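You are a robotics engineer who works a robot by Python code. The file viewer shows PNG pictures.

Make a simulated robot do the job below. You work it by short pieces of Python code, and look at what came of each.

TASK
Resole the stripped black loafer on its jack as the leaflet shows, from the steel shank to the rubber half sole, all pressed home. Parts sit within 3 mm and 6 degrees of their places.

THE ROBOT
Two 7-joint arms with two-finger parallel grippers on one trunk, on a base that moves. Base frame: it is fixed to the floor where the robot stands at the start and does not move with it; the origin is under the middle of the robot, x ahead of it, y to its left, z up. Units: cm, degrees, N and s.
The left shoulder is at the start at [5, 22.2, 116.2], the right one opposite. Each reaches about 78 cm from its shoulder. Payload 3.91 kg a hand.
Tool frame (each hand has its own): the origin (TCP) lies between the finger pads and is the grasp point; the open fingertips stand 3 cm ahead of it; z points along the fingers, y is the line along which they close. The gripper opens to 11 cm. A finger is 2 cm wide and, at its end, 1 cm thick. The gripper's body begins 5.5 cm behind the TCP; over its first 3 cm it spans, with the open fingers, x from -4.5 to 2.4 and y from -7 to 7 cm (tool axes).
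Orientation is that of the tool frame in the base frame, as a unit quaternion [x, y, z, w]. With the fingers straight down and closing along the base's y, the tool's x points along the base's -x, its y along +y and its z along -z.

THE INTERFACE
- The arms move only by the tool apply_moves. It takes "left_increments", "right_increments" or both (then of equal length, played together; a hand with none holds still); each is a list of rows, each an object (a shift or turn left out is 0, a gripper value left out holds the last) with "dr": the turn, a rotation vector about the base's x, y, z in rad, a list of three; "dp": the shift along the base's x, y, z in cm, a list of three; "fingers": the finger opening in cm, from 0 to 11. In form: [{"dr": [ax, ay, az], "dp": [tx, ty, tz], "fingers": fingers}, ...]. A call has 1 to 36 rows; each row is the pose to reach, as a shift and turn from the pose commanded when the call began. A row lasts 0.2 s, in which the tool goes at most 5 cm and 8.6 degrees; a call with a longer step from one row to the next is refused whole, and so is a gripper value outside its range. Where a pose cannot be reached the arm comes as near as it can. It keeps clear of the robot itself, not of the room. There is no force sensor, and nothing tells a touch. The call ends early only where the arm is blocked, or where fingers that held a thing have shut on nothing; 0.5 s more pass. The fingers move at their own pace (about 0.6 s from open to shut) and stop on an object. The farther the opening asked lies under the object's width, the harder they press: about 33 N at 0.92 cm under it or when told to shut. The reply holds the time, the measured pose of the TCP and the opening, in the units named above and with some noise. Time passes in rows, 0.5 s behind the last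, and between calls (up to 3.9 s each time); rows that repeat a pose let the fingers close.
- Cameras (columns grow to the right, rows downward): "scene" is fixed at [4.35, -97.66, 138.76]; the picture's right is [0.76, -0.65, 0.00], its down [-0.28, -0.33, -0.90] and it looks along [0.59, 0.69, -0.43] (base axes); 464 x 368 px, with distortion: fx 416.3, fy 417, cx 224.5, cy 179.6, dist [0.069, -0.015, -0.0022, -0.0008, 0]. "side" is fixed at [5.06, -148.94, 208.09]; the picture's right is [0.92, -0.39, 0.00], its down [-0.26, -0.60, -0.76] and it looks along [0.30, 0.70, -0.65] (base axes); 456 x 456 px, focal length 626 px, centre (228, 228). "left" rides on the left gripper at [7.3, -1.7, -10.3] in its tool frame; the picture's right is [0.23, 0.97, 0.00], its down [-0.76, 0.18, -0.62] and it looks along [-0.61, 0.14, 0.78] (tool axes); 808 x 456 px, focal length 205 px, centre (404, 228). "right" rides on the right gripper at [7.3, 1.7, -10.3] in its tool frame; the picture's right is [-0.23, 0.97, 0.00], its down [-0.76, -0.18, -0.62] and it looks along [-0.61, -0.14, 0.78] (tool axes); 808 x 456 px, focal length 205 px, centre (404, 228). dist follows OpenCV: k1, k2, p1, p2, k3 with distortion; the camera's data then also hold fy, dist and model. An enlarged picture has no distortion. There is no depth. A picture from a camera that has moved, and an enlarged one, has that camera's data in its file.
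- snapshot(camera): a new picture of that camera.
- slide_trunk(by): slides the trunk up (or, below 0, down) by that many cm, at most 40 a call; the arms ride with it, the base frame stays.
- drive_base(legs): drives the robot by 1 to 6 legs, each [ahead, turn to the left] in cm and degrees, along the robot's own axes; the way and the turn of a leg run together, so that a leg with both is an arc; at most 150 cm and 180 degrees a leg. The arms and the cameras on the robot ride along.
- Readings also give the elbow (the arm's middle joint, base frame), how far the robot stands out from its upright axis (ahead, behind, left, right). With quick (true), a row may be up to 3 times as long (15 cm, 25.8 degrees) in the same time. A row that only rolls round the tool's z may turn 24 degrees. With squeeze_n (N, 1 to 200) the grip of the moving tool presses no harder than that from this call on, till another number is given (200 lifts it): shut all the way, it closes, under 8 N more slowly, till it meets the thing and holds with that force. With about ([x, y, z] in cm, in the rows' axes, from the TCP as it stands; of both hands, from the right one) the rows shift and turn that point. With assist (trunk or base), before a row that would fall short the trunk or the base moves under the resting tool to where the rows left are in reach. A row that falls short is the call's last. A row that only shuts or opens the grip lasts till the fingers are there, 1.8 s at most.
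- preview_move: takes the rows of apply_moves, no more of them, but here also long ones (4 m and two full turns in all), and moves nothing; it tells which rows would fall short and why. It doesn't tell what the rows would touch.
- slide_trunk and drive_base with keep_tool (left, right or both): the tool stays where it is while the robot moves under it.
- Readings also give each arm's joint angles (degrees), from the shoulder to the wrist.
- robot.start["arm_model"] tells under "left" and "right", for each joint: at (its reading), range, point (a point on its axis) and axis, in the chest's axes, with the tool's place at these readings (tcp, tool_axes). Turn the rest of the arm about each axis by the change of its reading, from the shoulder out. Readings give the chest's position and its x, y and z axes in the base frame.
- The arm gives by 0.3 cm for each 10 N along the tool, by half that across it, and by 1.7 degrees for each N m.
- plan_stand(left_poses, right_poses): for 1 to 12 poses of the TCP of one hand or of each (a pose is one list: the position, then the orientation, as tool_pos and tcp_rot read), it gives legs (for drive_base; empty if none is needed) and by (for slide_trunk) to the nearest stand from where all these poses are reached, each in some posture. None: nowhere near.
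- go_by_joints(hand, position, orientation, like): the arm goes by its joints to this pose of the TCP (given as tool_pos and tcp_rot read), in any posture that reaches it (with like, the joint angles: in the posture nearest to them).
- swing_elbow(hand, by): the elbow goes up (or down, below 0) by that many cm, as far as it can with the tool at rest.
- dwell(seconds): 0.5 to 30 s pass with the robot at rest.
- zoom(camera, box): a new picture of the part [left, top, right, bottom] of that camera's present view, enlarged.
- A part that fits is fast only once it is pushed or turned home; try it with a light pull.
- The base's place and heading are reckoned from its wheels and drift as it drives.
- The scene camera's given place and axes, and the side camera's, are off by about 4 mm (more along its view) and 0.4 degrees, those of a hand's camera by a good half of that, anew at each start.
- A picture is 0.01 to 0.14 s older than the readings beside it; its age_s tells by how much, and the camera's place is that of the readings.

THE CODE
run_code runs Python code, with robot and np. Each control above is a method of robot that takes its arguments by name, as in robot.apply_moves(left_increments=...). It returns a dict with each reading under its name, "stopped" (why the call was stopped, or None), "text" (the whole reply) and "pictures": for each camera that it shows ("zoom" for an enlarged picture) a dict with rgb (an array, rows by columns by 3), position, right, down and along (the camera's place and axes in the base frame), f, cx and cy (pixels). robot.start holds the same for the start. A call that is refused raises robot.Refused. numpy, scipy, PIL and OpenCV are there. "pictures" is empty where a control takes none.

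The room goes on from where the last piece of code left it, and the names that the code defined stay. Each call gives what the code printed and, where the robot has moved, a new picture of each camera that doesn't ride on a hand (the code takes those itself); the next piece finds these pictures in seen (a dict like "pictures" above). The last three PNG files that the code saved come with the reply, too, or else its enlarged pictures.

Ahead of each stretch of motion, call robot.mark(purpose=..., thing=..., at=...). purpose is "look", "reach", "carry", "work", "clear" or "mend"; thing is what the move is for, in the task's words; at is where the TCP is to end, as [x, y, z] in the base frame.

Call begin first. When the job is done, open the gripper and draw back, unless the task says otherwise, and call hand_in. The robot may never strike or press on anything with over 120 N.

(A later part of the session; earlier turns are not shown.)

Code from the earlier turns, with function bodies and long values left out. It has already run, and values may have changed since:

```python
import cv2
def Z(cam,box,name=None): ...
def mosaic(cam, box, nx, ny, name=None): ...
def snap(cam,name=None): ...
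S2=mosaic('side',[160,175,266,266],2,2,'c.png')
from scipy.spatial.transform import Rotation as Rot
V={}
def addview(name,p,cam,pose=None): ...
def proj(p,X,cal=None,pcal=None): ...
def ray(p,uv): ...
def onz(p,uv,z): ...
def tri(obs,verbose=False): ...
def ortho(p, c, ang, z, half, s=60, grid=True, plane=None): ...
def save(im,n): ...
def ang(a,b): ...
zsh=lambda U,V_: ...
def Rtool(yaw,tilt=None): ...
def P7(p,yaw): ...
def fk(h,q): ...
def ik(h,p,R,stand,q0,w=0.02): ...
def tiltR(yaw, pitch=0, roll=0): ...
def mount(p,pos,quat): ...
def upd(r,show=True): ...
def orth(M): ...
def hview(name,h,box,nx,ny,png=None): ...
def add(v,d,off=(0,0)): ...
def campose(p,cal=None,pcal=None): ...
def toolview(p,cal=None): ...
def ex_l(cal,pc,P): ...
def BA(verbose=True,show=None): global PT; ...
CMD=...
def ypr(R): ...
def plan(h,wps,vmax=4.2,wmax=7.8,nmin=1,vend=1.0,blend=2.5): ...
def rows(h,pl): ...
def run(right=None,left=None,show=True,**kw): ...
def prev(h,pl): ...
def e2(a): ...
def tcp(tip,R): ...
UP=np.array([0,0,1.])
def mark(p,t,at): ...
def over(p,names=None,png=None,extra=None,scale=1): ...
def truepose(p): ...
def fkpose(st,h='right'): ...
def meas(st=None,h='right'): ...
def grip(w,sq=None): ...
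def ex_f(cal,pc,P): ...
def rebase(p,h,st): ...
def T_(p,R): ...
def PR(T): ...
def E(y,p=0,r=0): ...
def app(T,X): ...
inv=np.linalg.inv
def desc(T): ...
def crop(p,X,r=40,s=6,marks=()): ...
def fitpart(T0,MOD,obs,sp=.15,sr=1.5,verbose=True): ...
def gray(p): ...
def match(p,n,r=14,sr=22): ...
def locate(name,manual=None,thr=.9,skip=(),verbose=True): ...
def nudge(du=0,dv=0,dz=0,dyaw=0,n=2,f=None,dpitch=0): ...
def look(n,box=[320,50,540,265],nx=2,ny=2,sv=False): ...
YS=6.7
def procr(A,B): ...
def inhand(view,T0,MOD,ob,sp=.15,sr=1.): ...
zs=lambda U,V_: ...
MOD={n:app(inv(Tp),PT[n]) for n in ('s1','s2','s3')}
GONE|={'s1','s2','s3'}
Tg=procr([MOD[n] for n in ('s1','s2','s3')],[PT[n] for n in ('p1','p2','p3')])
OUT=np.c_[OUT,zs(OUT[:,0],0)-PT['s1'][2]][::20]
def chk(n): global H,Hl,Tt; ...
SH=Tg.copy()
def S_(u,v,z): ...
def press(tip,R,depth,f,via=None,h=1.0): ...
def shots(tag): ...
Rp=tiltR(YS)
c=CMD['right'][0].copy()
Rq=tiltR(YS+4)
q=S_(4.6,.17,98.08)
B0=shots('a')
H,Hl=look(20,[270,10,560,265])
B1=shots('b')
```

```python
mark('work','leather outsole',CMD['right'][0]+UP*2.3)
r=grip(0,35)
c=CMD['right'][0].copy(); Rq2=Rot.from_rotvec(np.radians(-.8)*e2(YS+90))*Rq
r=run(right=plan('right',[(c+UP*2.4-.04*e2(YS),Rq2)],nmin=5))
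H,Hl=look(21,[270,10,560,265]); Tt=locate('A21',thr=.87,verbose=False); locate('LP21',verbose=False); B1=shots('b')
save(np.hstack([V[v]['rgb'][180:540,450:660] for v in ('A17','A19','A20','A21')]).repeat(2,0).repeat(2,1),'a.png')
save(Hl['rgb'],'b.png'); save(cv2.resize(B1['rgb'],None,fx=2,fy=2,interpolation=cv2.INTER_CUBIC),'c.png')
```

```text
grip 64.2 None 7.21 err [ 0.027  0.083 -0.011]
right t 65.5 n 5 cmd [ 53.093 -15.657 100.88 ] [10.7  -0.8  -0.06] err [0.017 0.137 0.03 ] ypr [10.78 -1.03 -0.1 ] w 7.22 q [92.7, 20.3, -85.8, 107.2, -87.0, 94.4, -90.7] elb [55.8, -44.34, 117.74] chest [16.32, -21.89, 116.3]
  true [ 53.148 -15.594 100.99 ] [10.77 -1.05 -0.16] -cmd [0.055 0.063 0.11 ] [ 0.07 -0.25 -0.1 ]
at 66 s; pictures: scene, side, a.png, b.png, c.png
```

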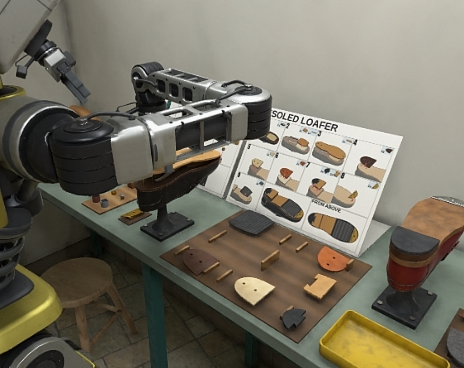

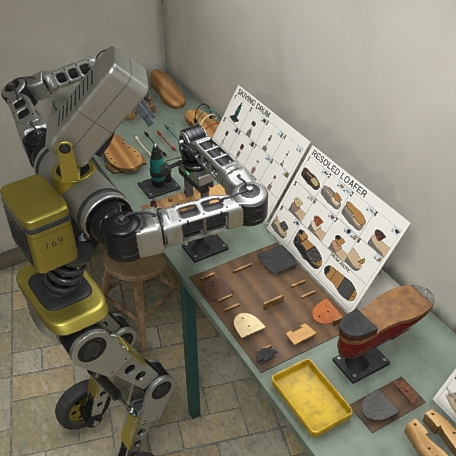

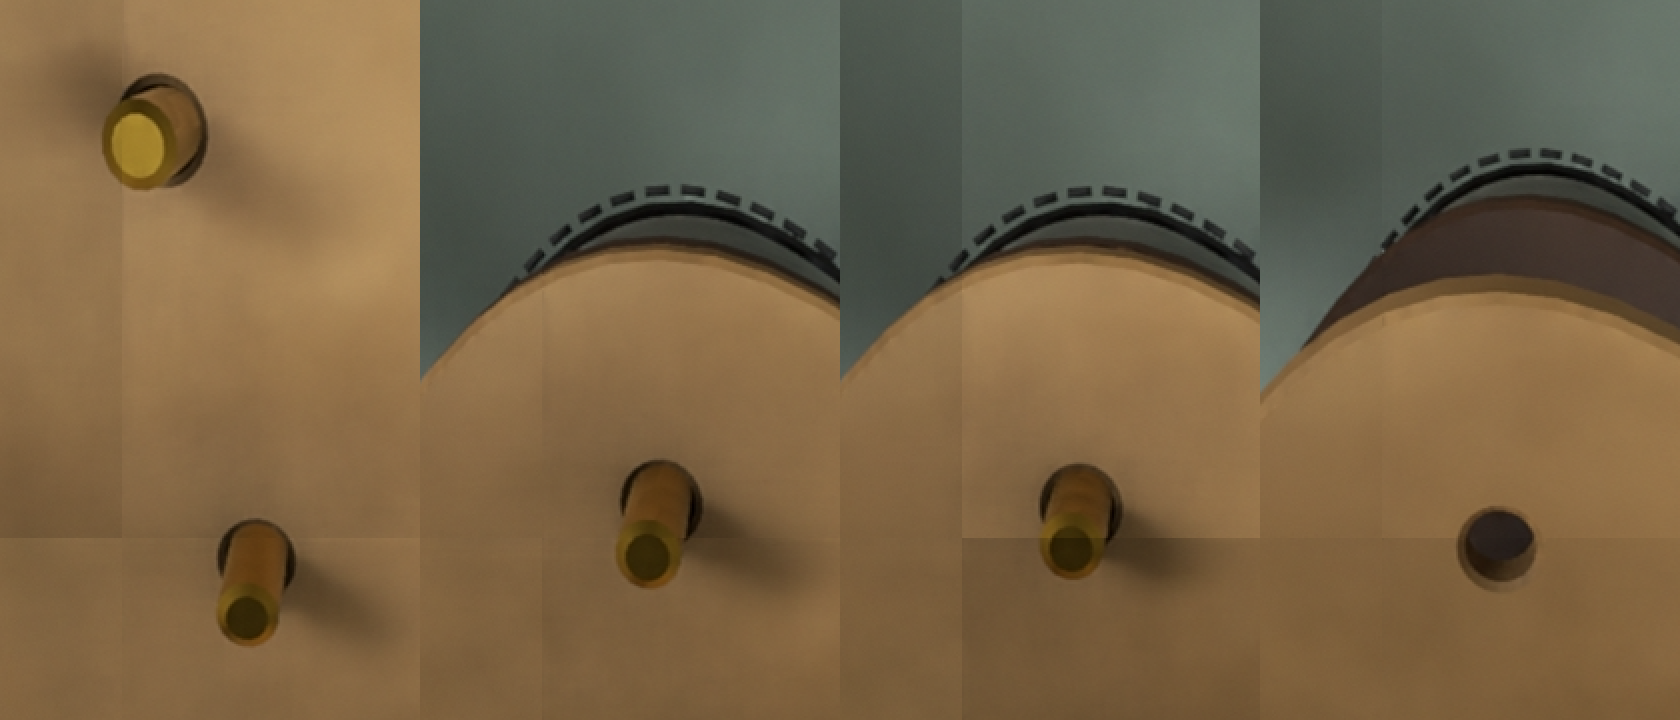

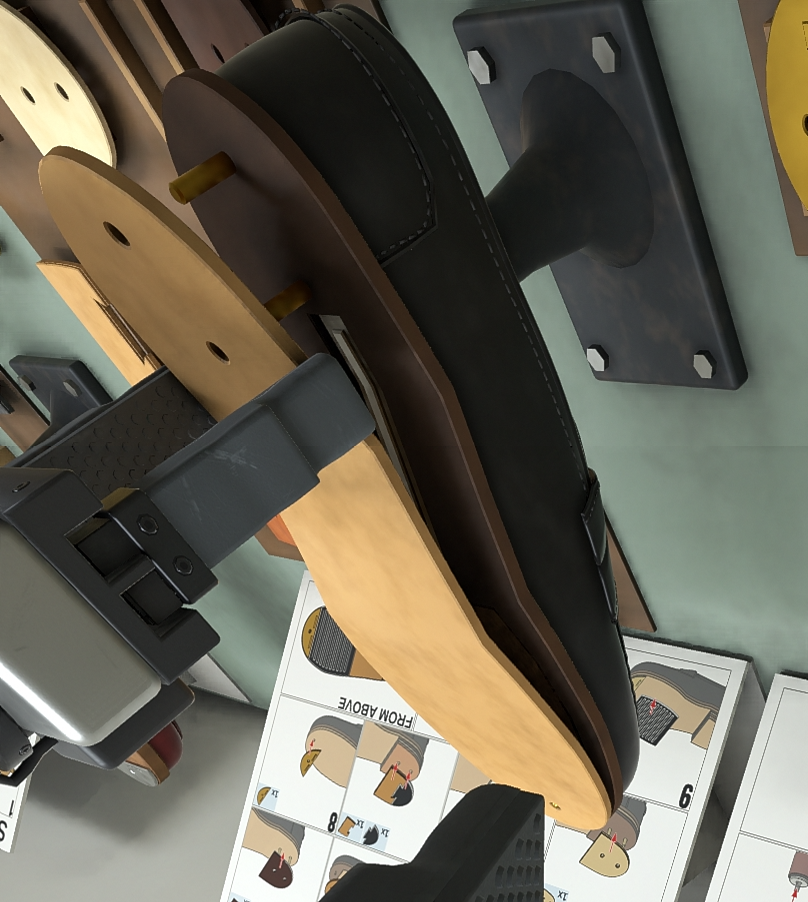

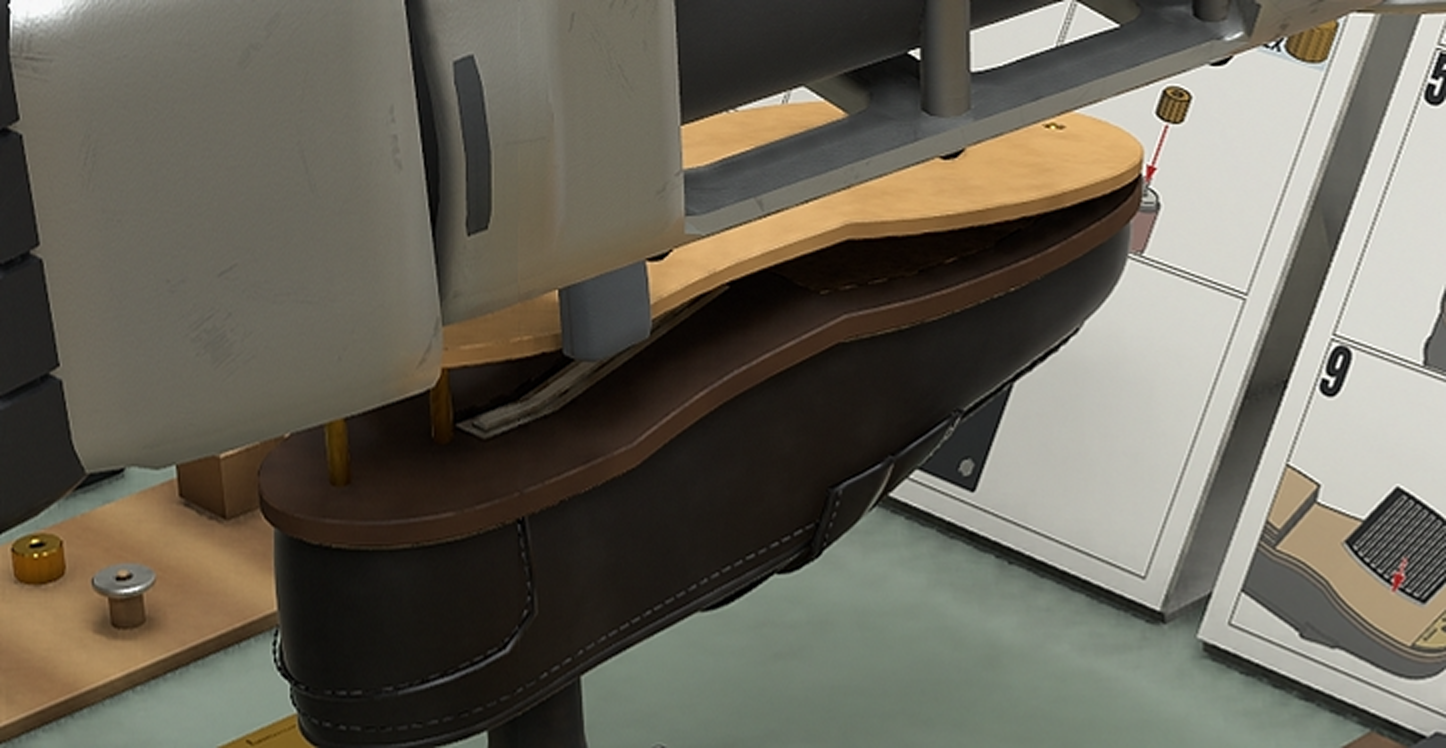

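```python
h1=tri({'A21':(450+(1497-1260)/2,180+550/2),'LP21':(117,234)},True); print(app(inv(SH),h1))
V['Scb']['pose']=None
Tn=fitpart(T_(h1,E(YS,7)),MOD,{'A21':{'s1':(568.5,455)},'LP21':{'s1':(117,234),'s2':(218,352),'s3':(555,806)},'Scb':{'s3':(1054/2,126/2)}},.3,3)
print(desc(inv(Tg)@Tn),app(inv(Tg)@Tn,list(MOD.values()))-np.array(list(MOD.values())))
d=np.abs(B1['rgb'].astype(int)-B0['rgb'].astype(int)); save(cv2.resize(np.clip(d*6,0,255).astype(np.uint8),None,fx=2,fy=2),'a.png')
```

```text
res [-0.3 -1.1  0.2  1.6]
[ 0.119  0.049 99.144]
fit d [-0.    0.   -0.   -0.16  1.57 -0.21] sd [0.01 0.02 0.03 2.96 0.13 0.2 ] res [-0.2 -1.3  0.2  1.5 -0.   0.4  0.1 -0.2  0.1 -0.2]
(array([0.117, 0.05 , 3.813]), array([-0.21,  8.57, -0.19])) [[ 0.117  0.05   3.813]
 [ 0.082  0.038  3.351]
 [ 0.093 -0.032  0.323]]
at 66 s; pictures: a.png
```

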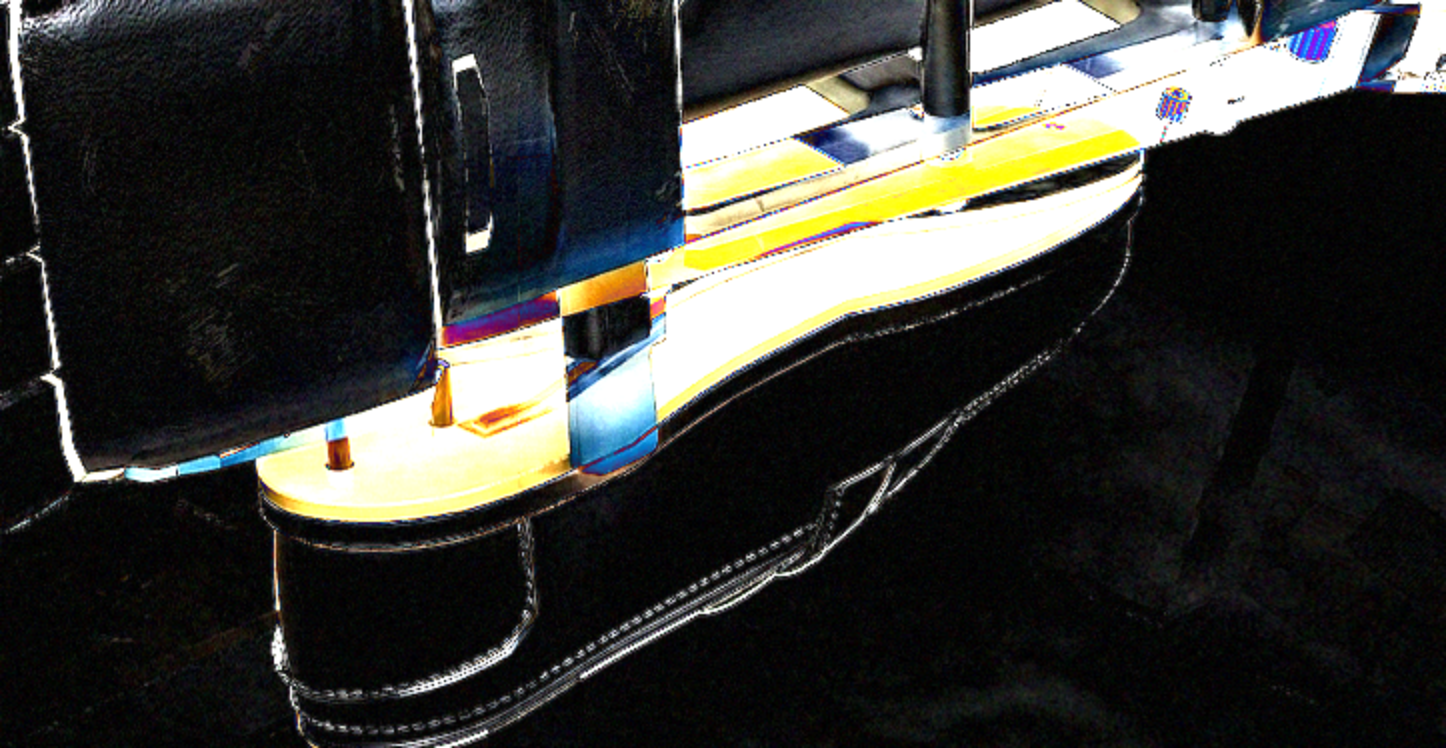

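```python
mark('work','leather outsole',q)
r=run(right=plan('right',[(q+UP*.7,Rq)],nmin=6,vend=.5))
H,Hl=look(22,[270,10,560,265]); Tt=locate('A22',thr=.87,verbose=False); locate('LP22',verbose=False); B1=shots('b')
save(Hl['rgb'],'b.png'); save(cv2.resize(B1['rgb'],None,fx=2,fy=2,interpolation=cv2.INTER_CUBIC),'c.png')
def diff(a,b,png): save(cv2.resize(np.clip(np.abs(a['rgb'].astype(int)-b['rgb'].astype(int))*6,0,255).astype(np.uint8),None,fx=1.5,fy=1.5),png)
diff(B0,B1,'a.png')
```

```text
right t 67.1 n 6 cmd [ 53.133 -15.652  98.78 ] [10.7  0.   0. ] err [-0.123 -0.108 -0.16 ] ypr [11.14  0.    0.  ] w 7.21 q [90.3, 20.7, -87.4, 107.0, -88.9, 92.6, -91.7] elb [56.0, -44.37, 116.19] chest [16.33, -21.88, 116.3]
  true [ 53.201 -15.696  98.785] [11.1  -0.02  0.  ] -cmd [ 0.069 -0.043  0.005] [ 0.4  -0.02  0.  ]
at 67 s; pictures: scene, side, b.png, c.png, a.png
```

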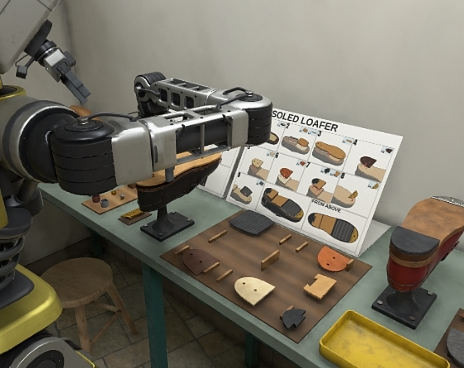

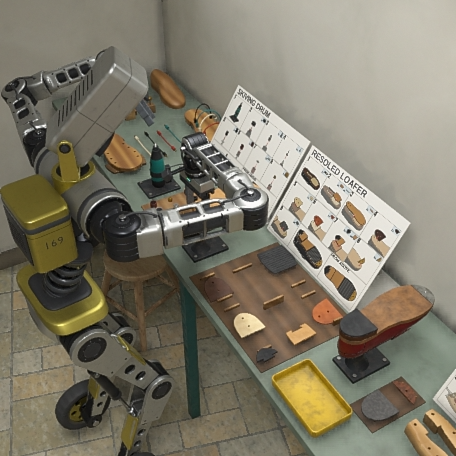

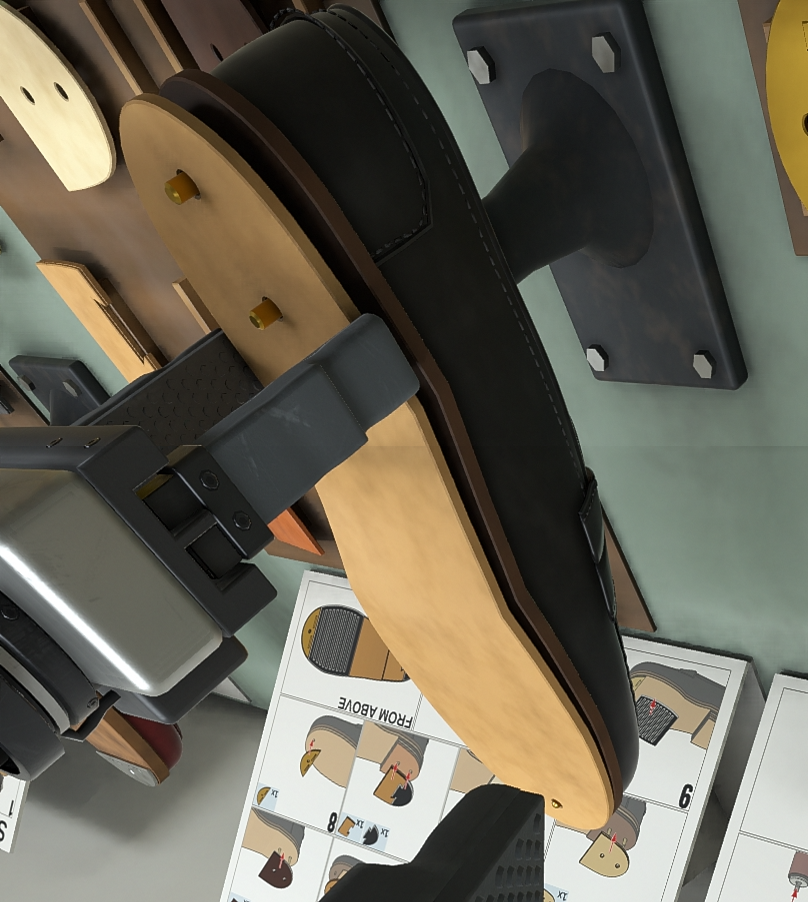

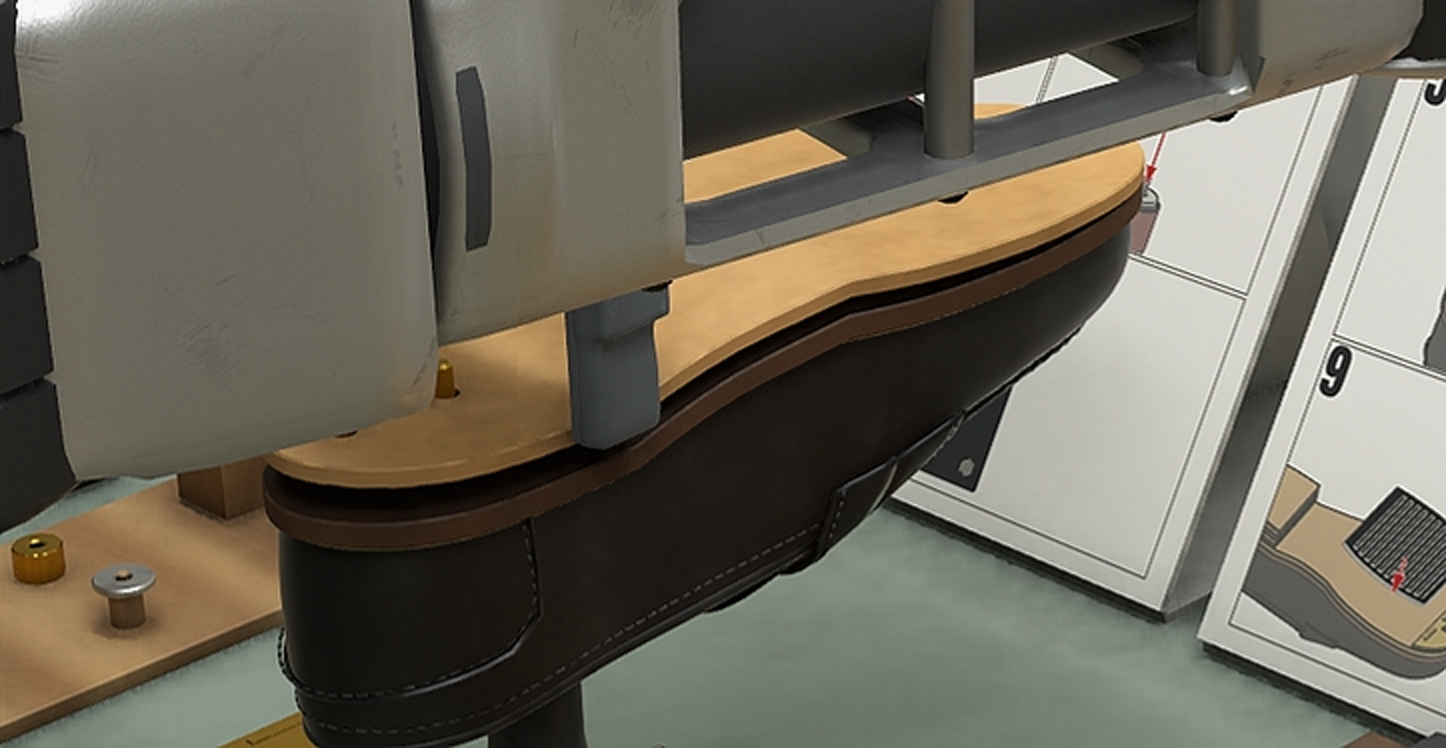

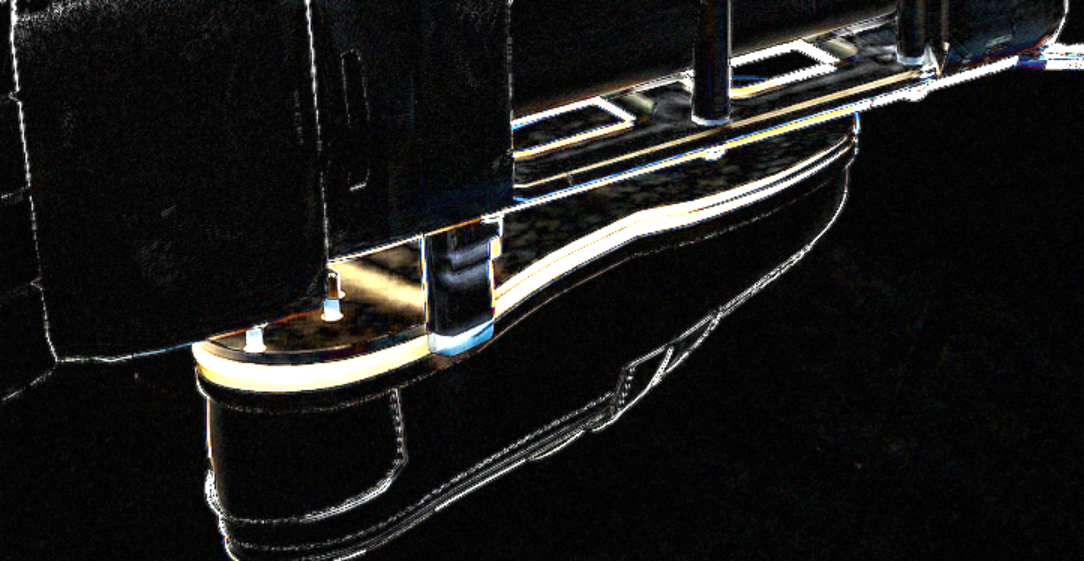

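```python
r=run(right=[(q+UP*z,Rq,0.) for z in (.3,-.1,-.6,-1.1,-1.6,-1.7)])
H,Hl=look(23,[270,10,560,265]); Tt=locate('A23',thr=.87,verbose=False); B2=shots('a')
z0=Tt[2,3]
r=run(right=[(np.r_[q[:2],z],Rq,0.) for z in (z0-.9,z0-.3,z0+.05,z0+.25)])
H,Hl=look(24,[270,10,560,265]); Tt=locate('A24',thr=.87,verbose=False); B1=shots('b')
save(cv2.resize(np.vstack([B2['rgb'][:300,100:620],B1['rgb'][:300,100:620]]),None,fx=2.8,fy=2.8,interpolation=cv2.INTER_CUBIC),'a.png')
save(np.hstack([V['LP23']['rgb'],Hl['rgb']]),'b.png')
```

```text
right t 68.4 n 6 cmd [ 53.133 -15.652  96.38 ] [10.7  0.   0. ] err [-0.083 -0.018  1.4  ] ypr [10.56 -1.02 -0.21] w 7.22 q [89.4, 20.4, -88.4, 107.3, -91.0, 91.7, -90.8] elb [55.74, -44.31, 116.04] chest [15.98, -21.95, 116.38]
  true [ 53.128 -15.613  97.855] [10.64 -1.05 -0.18] -cmd [-0.005  0.039  1.475] [-0.06 -1.05 -0.18]
right t 69.5 n 4 cmd [ 53.133 -15.652  98.105] [10.7  0.   0. ] err [0.057 0.152 0.105] ypr [10.55  0.23  0.02] w 7.19 q [89.6, 20.5, -87.7, 106.8, -89.5, 92.1, -91.2] elb [56.35, -44.61, 116.06] chest [16.3, -21.94, 116.18]
  true [ 53.228 -15.581  98.189] [10.56  0.18  0.04] -cmd [0.095 0.072 0.084] [-0.14  0.18  0.04]
at 70 s; pictures: scene, side, a.png, b.png
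```

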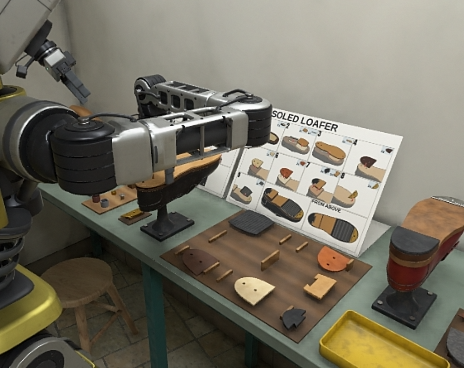

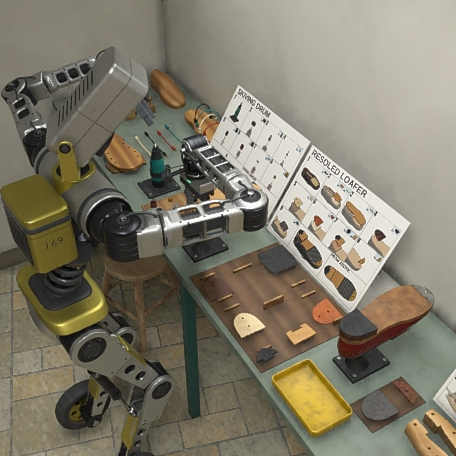

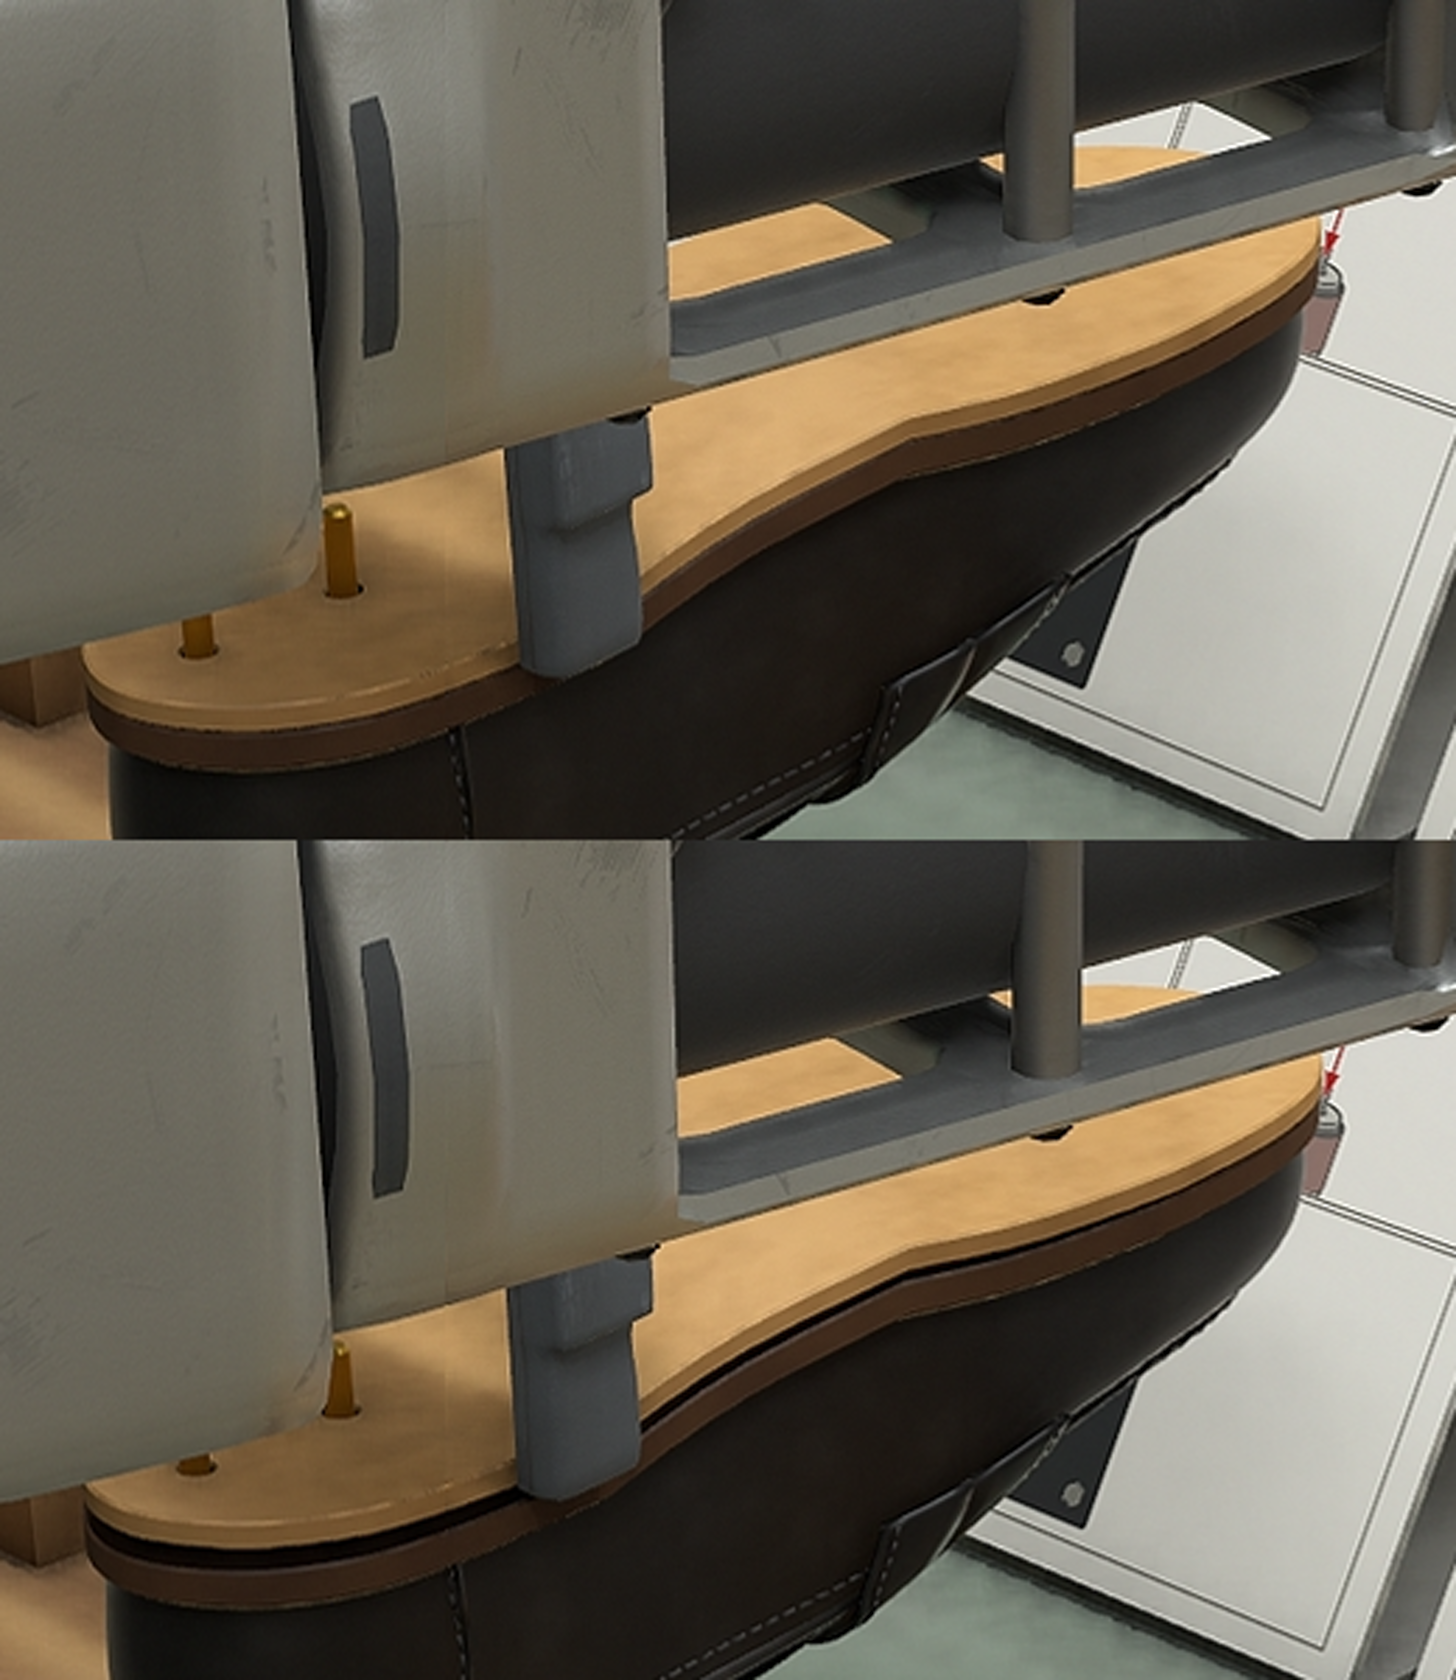

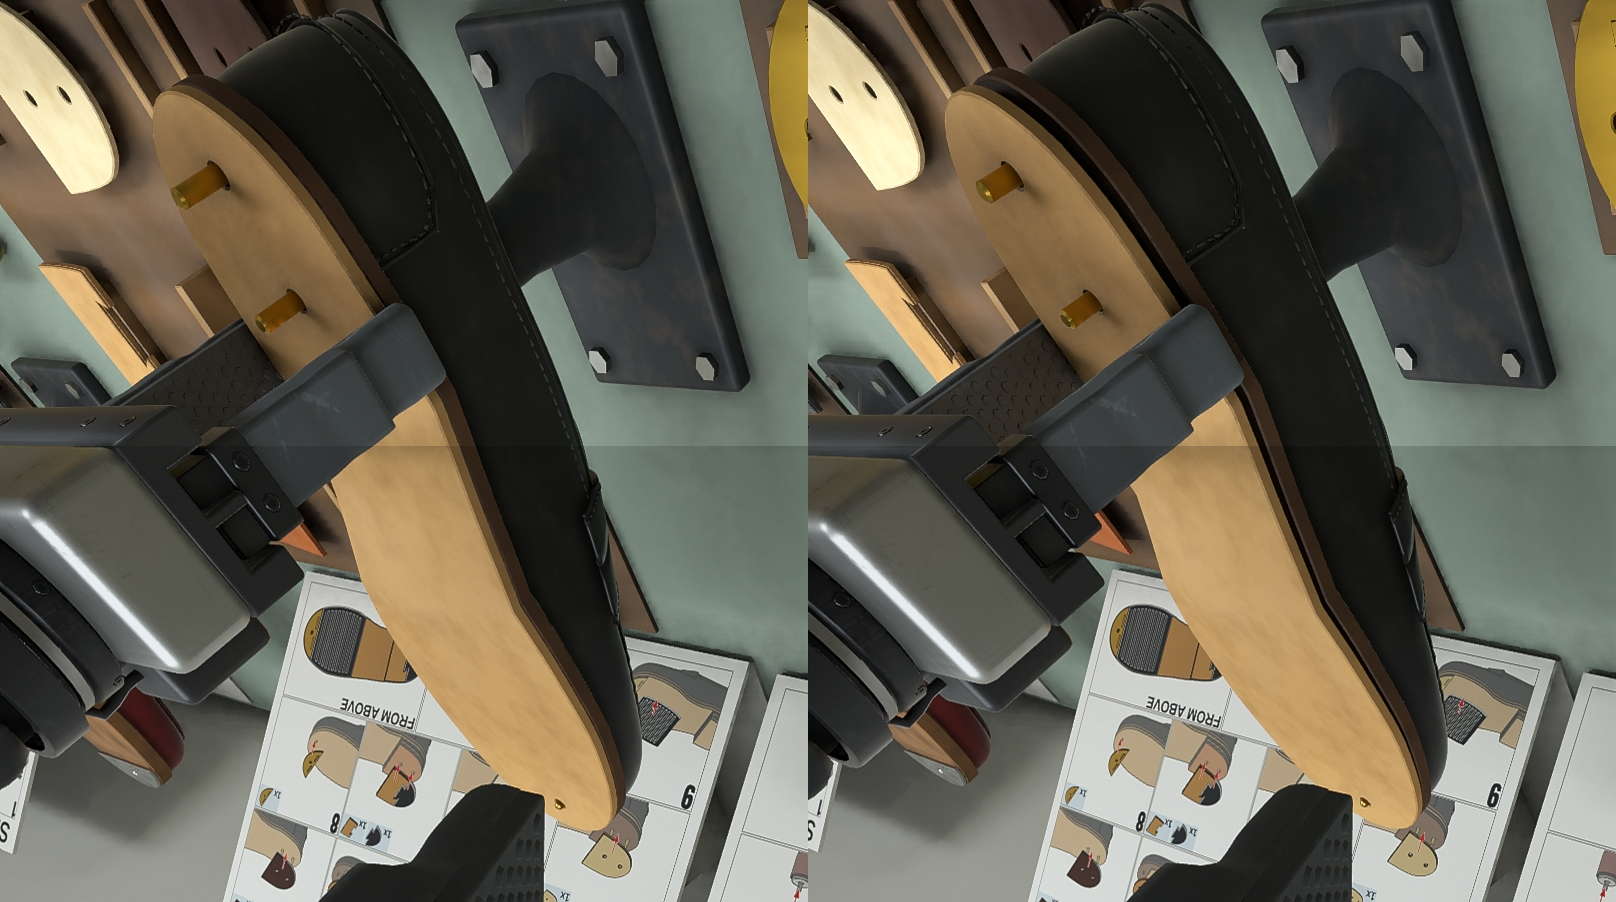

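```python
r=run(right=[(np.r_[q[:2],z],Rq,0.) for z in (z0-.1,z0-.6,z0-.9,z0-.3,z0)])
mark('clear','leather outsole',q+UP*4)
r=grip(8.3)
def frame3(o,px,pl,prr):
    x=(px-o)/np.linalg.norm(px-o); y=pl-prr; z=np.cross(x,y); z/=np.linalg.norm(z); return T_(o,Rot.from_matrix(np.c_[x,np.cross(z,x),z]))
BA(False)
Tc=frame3(PT['c1'],PT['c2'],PT['cF'],PT['cN']); Tb=frame3(PT['b1'],PT['b2'],PT['bF'],PT['bN']); To=frame3(PT['o1'],PT['o2'],PT['oL'],PT['oR'])
for T,ns in ((Tc,('c2','cF','cN')),(Tb,('b2','bF','bN')),(To,('o2','oL','oR'))): print(desc(T),[app(inv(T),PT[n]) for n in ns])
print('mat',PT['matFL'])
Tp=Tb; yb,pb,_=desc(Tp)[1]; Rg=tiltR(yb,pb); g=tcp(app(Tp,[3.5,0,-.42]),Rg); print(g)
mark('reach','dark brown heel lift',g)
c=CMD['right'][0]; ax=Rg.apply([0,0,1])
pl=plan('right',[(c+UP*4.5,tiltR(6)),((53,-33,101),tiltR(-48,5)),(g-ax*8,Rg),(g-ax*2.5,Rg)]); prev('right',pl)
r=run(right=pl)
H=hview('B5','right',[270,10,560,265],2,2); Tt=locate('B5',thr=.85); _=over(H,png='a.png')
Hl=hview('LP25','left',[235,2,365,190],1,2); locate('LP25',skip=('p1','p2','p3'),verbose=False); _=over(Hl,['p1','p2','p3'],'b.png',{str(' '*i):X for i,X in enumerate(app(Tg,OUT))})
print(app(inv(Tp)@Tt,[0,0,3]))
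```

```text
right t 70.7 n 5 cmd [ 53.133 -15.652  97.855] [10.7  0.   0. ] err [-0.003 -0.008 -0.025] ypr [10.44 -0.1  -0.12] w 7.19 q [89.4, 20.5, -88.0, 106.9, -90.1, 91.9, -91.1] elb [55.77, -44.24, 115.9] chest [16.29, -21.94, 116.17]
grip 71.3 None 8.28 err [0.038 0.012 0.018]
(array([ 53.53 , -46.887,  81.626]), array([-83.19,   0.11,   0.03])) [array([3.102, 0.   , 0.   ]), array([ 5.545,  3.625, -0.018]), array([ 5.547, -3.612, -0.018])]
(array([ 51.21 , -31.399,  81.747]), array([-82.91,  10.49,   0.27])) [array([3.099, 0.   , 0.   ]), array([ 5.584,  3.642, -0.024]), array([ 5.562, -3.628, -0.024])]
(array([ 72.816, -54.176,  81.297]), array([11.23, -1.19,  9.63])) [array([ 3.094,  0.   , -0.   ]), array([ 5.525,  3.56 , -0.029]), array([ 5.417, -3.528, -0.029])]
mat [ 46.304 -25.251  80.268]
[ 51.695 -35.28   83.647]
17 every row is in reach
right t 75.2 n 17 cmd [ 51.751 -35.732  86.105] [-82.91  10.49  -0.  ] err [0.039 0.192 0.035] ypr [-82.88  10.43  -0.49] w 8.28 q [71.5, 67.9, -95.4, 129.1, -105.7, 67.7, -21.6] elb [44.18, -65.88, 111.87] chest [16.29, -21.95, 116.21]
B5 [-0.051  0.04  -0.193] [-0.01  -0.002 -0.005] {'b1': 1.0, 'bF': 1.1}
  true [ 51.787 -35.558  86.349] [-82.89  10.41  -0.44] -cmd [0.036 0.174 0.244] [ 0.02 -0.08 -0.44]
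[3.295 0.047 2.289]
at 75 s; pictures: scene, side, a.png, b.png
```

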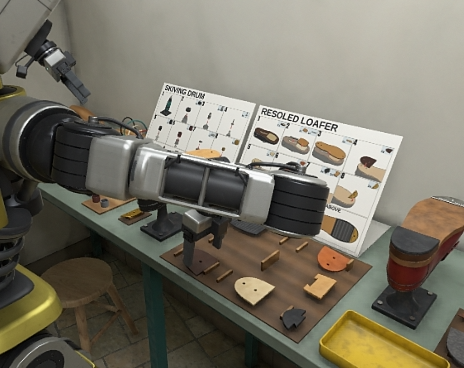

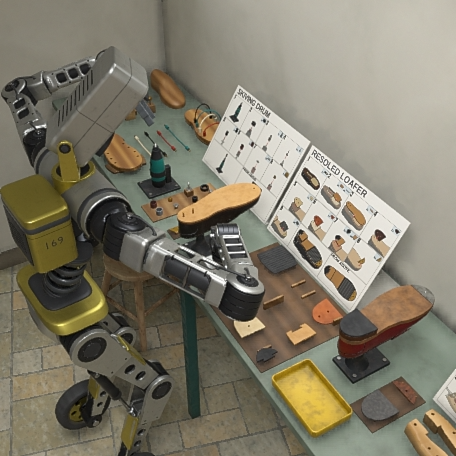

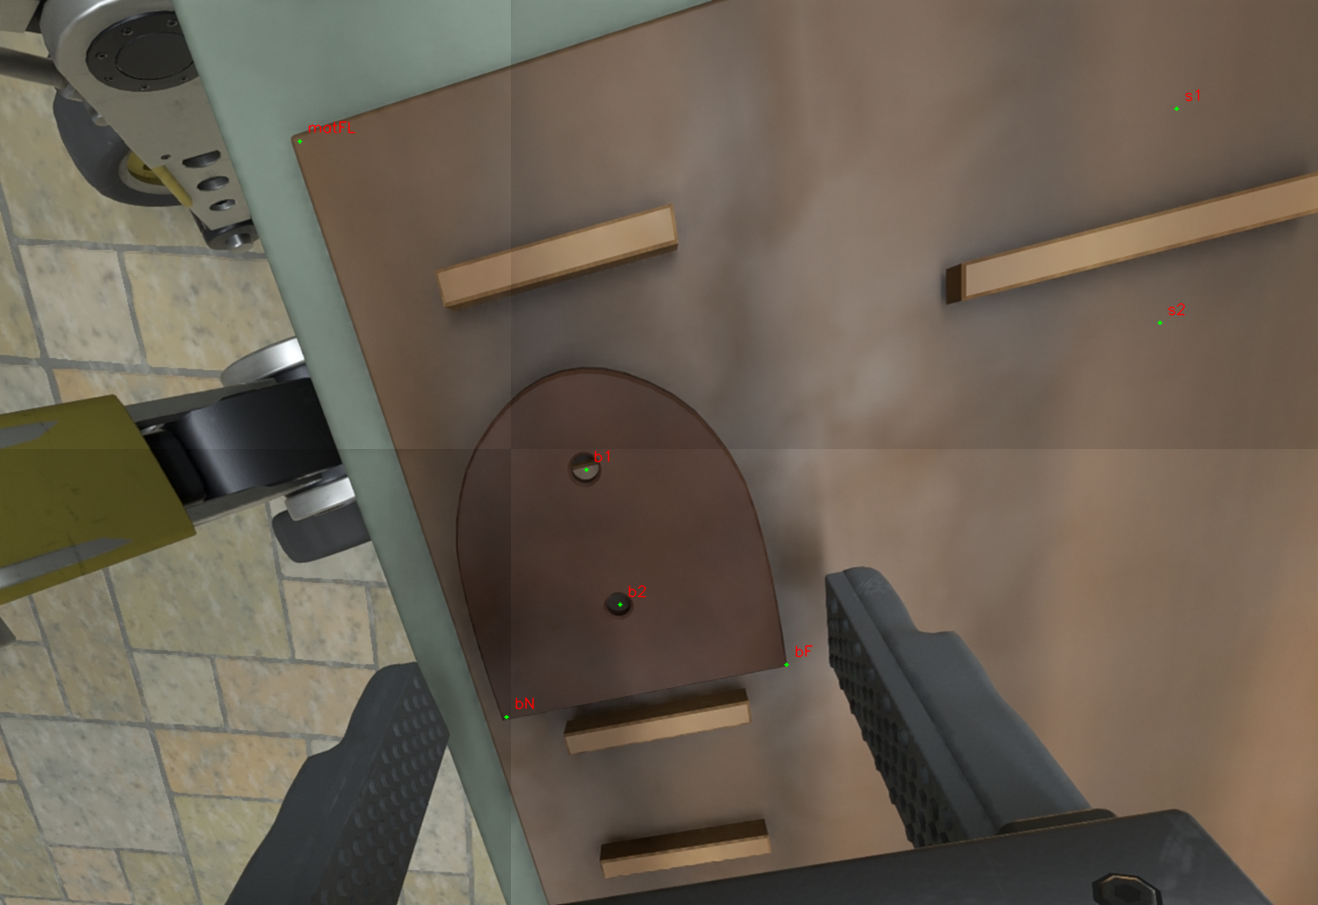

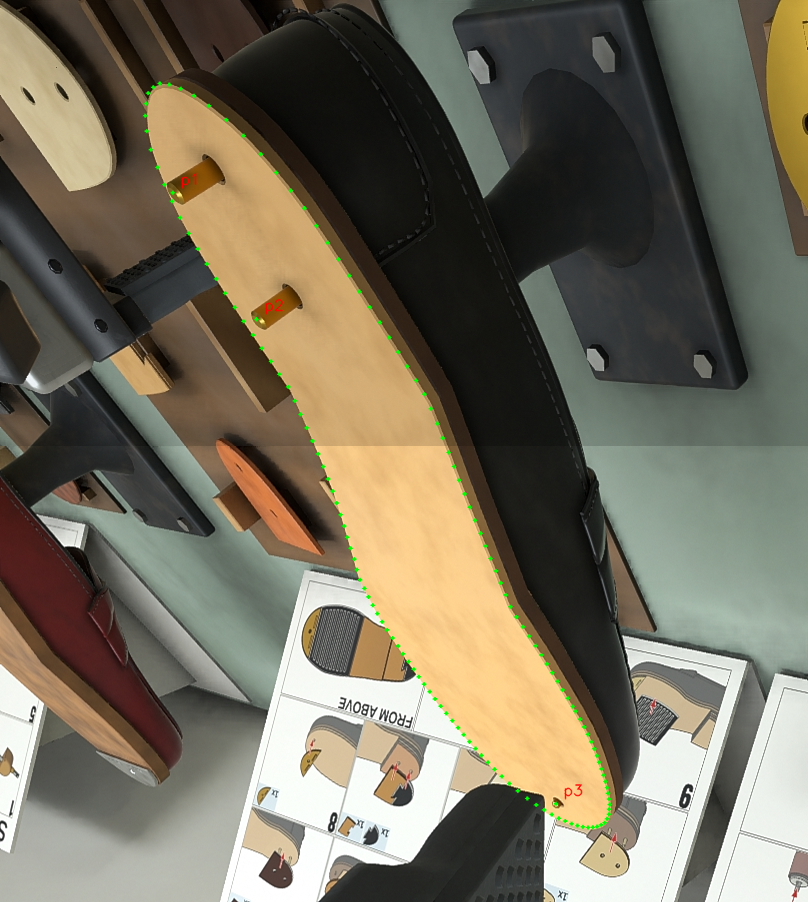

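```python
Tt=locate('B5',{'matFL':(293,137),'b1':(585,469),'b2':(619.5,604.5),'bN':(506,718),'bF':(787,664)},thr=.99)
t=app(inv(Tp)@Tt,[0,0,3]); print(t)
g2=CMD['right'][0]+Tp[:3,:3]@(np.array([3.5,0,-.4])-t); print(g2-g)
r=run(right=plan('right',[((g+g2)/2,Rg)],nmin=4,vend=.6))
r=grip(0,18)
H=hview('B6','right',[270,10,560,265],2,2,'a.png'); print(app(inv(Tp)@T_(*meas()),[0,0,3]))
_=Z('scene',[170,230,235,285],'b.png')
```

```text
B5 [-0.036 -0.01  -0.034] [-0.017 -0.028  0.09 ] {'bF': 0.9, 'matFL': 1.2, 'b1': 0.7, 'b2': 0.3, 'bN': 1.1}
  true [ 51.785 -35.592  86.186] [-82.98  10.4   -0.42] -cmd [0.034 0.14  0.081] [-0.07 -0.09 -0.42]
[3.358 0.042 2.135]
[-0.013 -0.136 -0.06 ]
right t 76.3 n 4 cmd [ 51.688 -35.348  83.617] [-82.91  10.49  -0.  ] err [ 0.012 -0.032 -0.047] ypr [-82.86  10.34  -0.25] w 8.28 q [68.4, 66.1, -96.9, 126.9, -109.5, 64.9, -21.0] elb [44.27, -65.44, 111.14] chest [16.3, -21.95, 116.2]
grip 77.4 None 7.1 err [ 0.034 -0.055 -0.001]
[ 3.637 -0.004 -0.428]
at 77 s; pictures: scene, side, a.png, b.png
```

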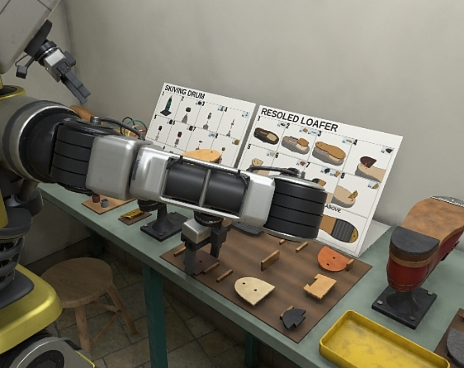

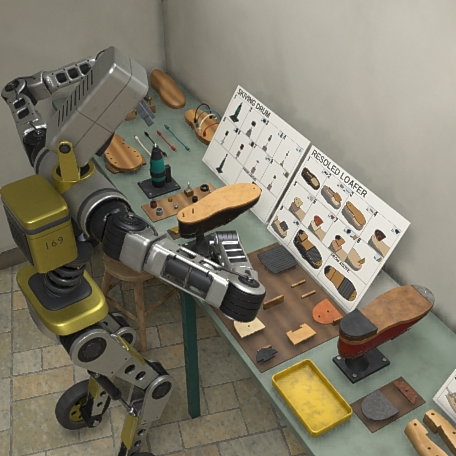

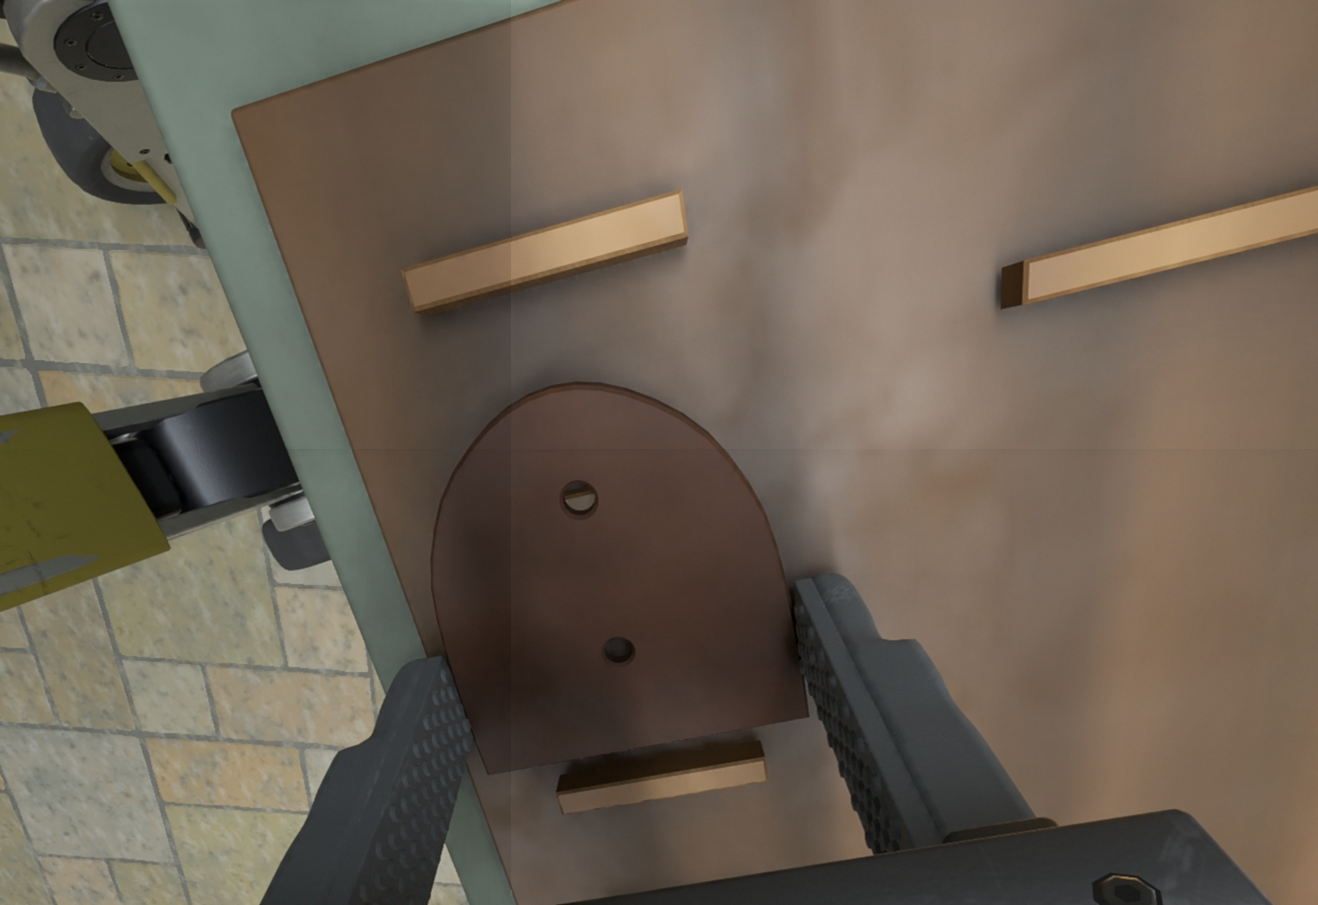

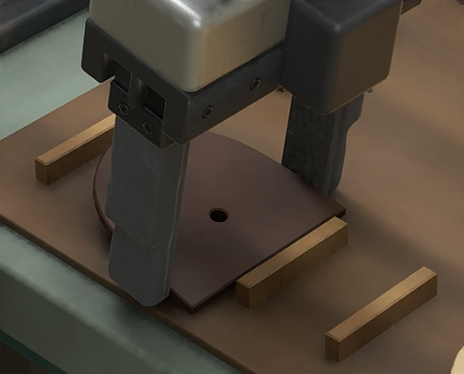

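```python
LM={'1':np.array([0,0,0.]),'2':np.array([3.097,0,0]),'L':np.array([5.56,3.63,-.02]),'R':np.array([5.56,-3.63,-.02])}
Tin=inhand('B6',inv(T_(*meas()))@Tp,LM,{'1':(579.5,499),'2':(619,651),'L':(808,716),'R':(487,774)},.1,.4); print(desc(Tin)); GONE|={'b1','b2','bN','bF'}
GONE|={'p1','p2','p3','slNL','slNR','slFL','slFR','krNL','krNR','krFL','krFR'}
def pins_now(views,names=('p1','p2','p3')):
    out={}
    for n in names:
        ds=[]
        for v in views:
            m=match(V[v],n,r=7,sr=10)
            if m and m[1]>.75: ds.append(onz(V[v],m[0],PT[n][2])-PT[n]); print(n,v,round(float(m[1]),2),ds[-1])
        out[n]=PT[n]+(np.mean(ds,0) if ds else 0)
    return out
S6=mosaic('side',[160,175,266,266],2,2); addview('S6',S6,'side')
PN=pins_now(['S6','LP25'])
def shift(a,b,box):
    l,t,r_,bt=box; A=cv2.cvtColor(a['rgb'],7).astype(np.float32); B_=cv2.cvtColor(b['rgb'],7).astype(np.float32)
    M=np.array([[1,0,l],[0,1,t]],np.float32); c,M=cv2.findTransformECC(A[t:bt,l:r_],B_,M,cv2.MOTION_TRANSLATION); return M[:,2]-[l,t],round(c,3)
print('heel stitch',shift(S2,S6,(150,480,350,580)),'buckle',shift(S2,S6,(520,390,700,480)))
save(np.hstack([crop(v,PT[n],25,6,[PT[n]]) for v in (S6,V['LP25']) for n in ('p1','p2','p3')]),'a.png')
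```

```text
fit d [ 0.06  0.03  0.02 -0.32  0.05 -0.27] sd [0.02 0.02 0.05 0.33 0.34 0.19] res [-0.4 -0.4 -0.6  0.1  0.2  0.5  1.1 -0.3]
(array([3.579, 0.035, 2.548]), array([-179.68,   -0.2 , -179.74]))
p1 LP25 0.84 [0.037 0.03  0.   ]
p2 LP25 0.87 [ 0.008 -0.009  0.   ]
heel stitch (array([ 0.291, -1.22 ]), 0.991) buckle (array([ 0.281, -0.792]), 1.0)
at 77 s; pictures: a.png
```

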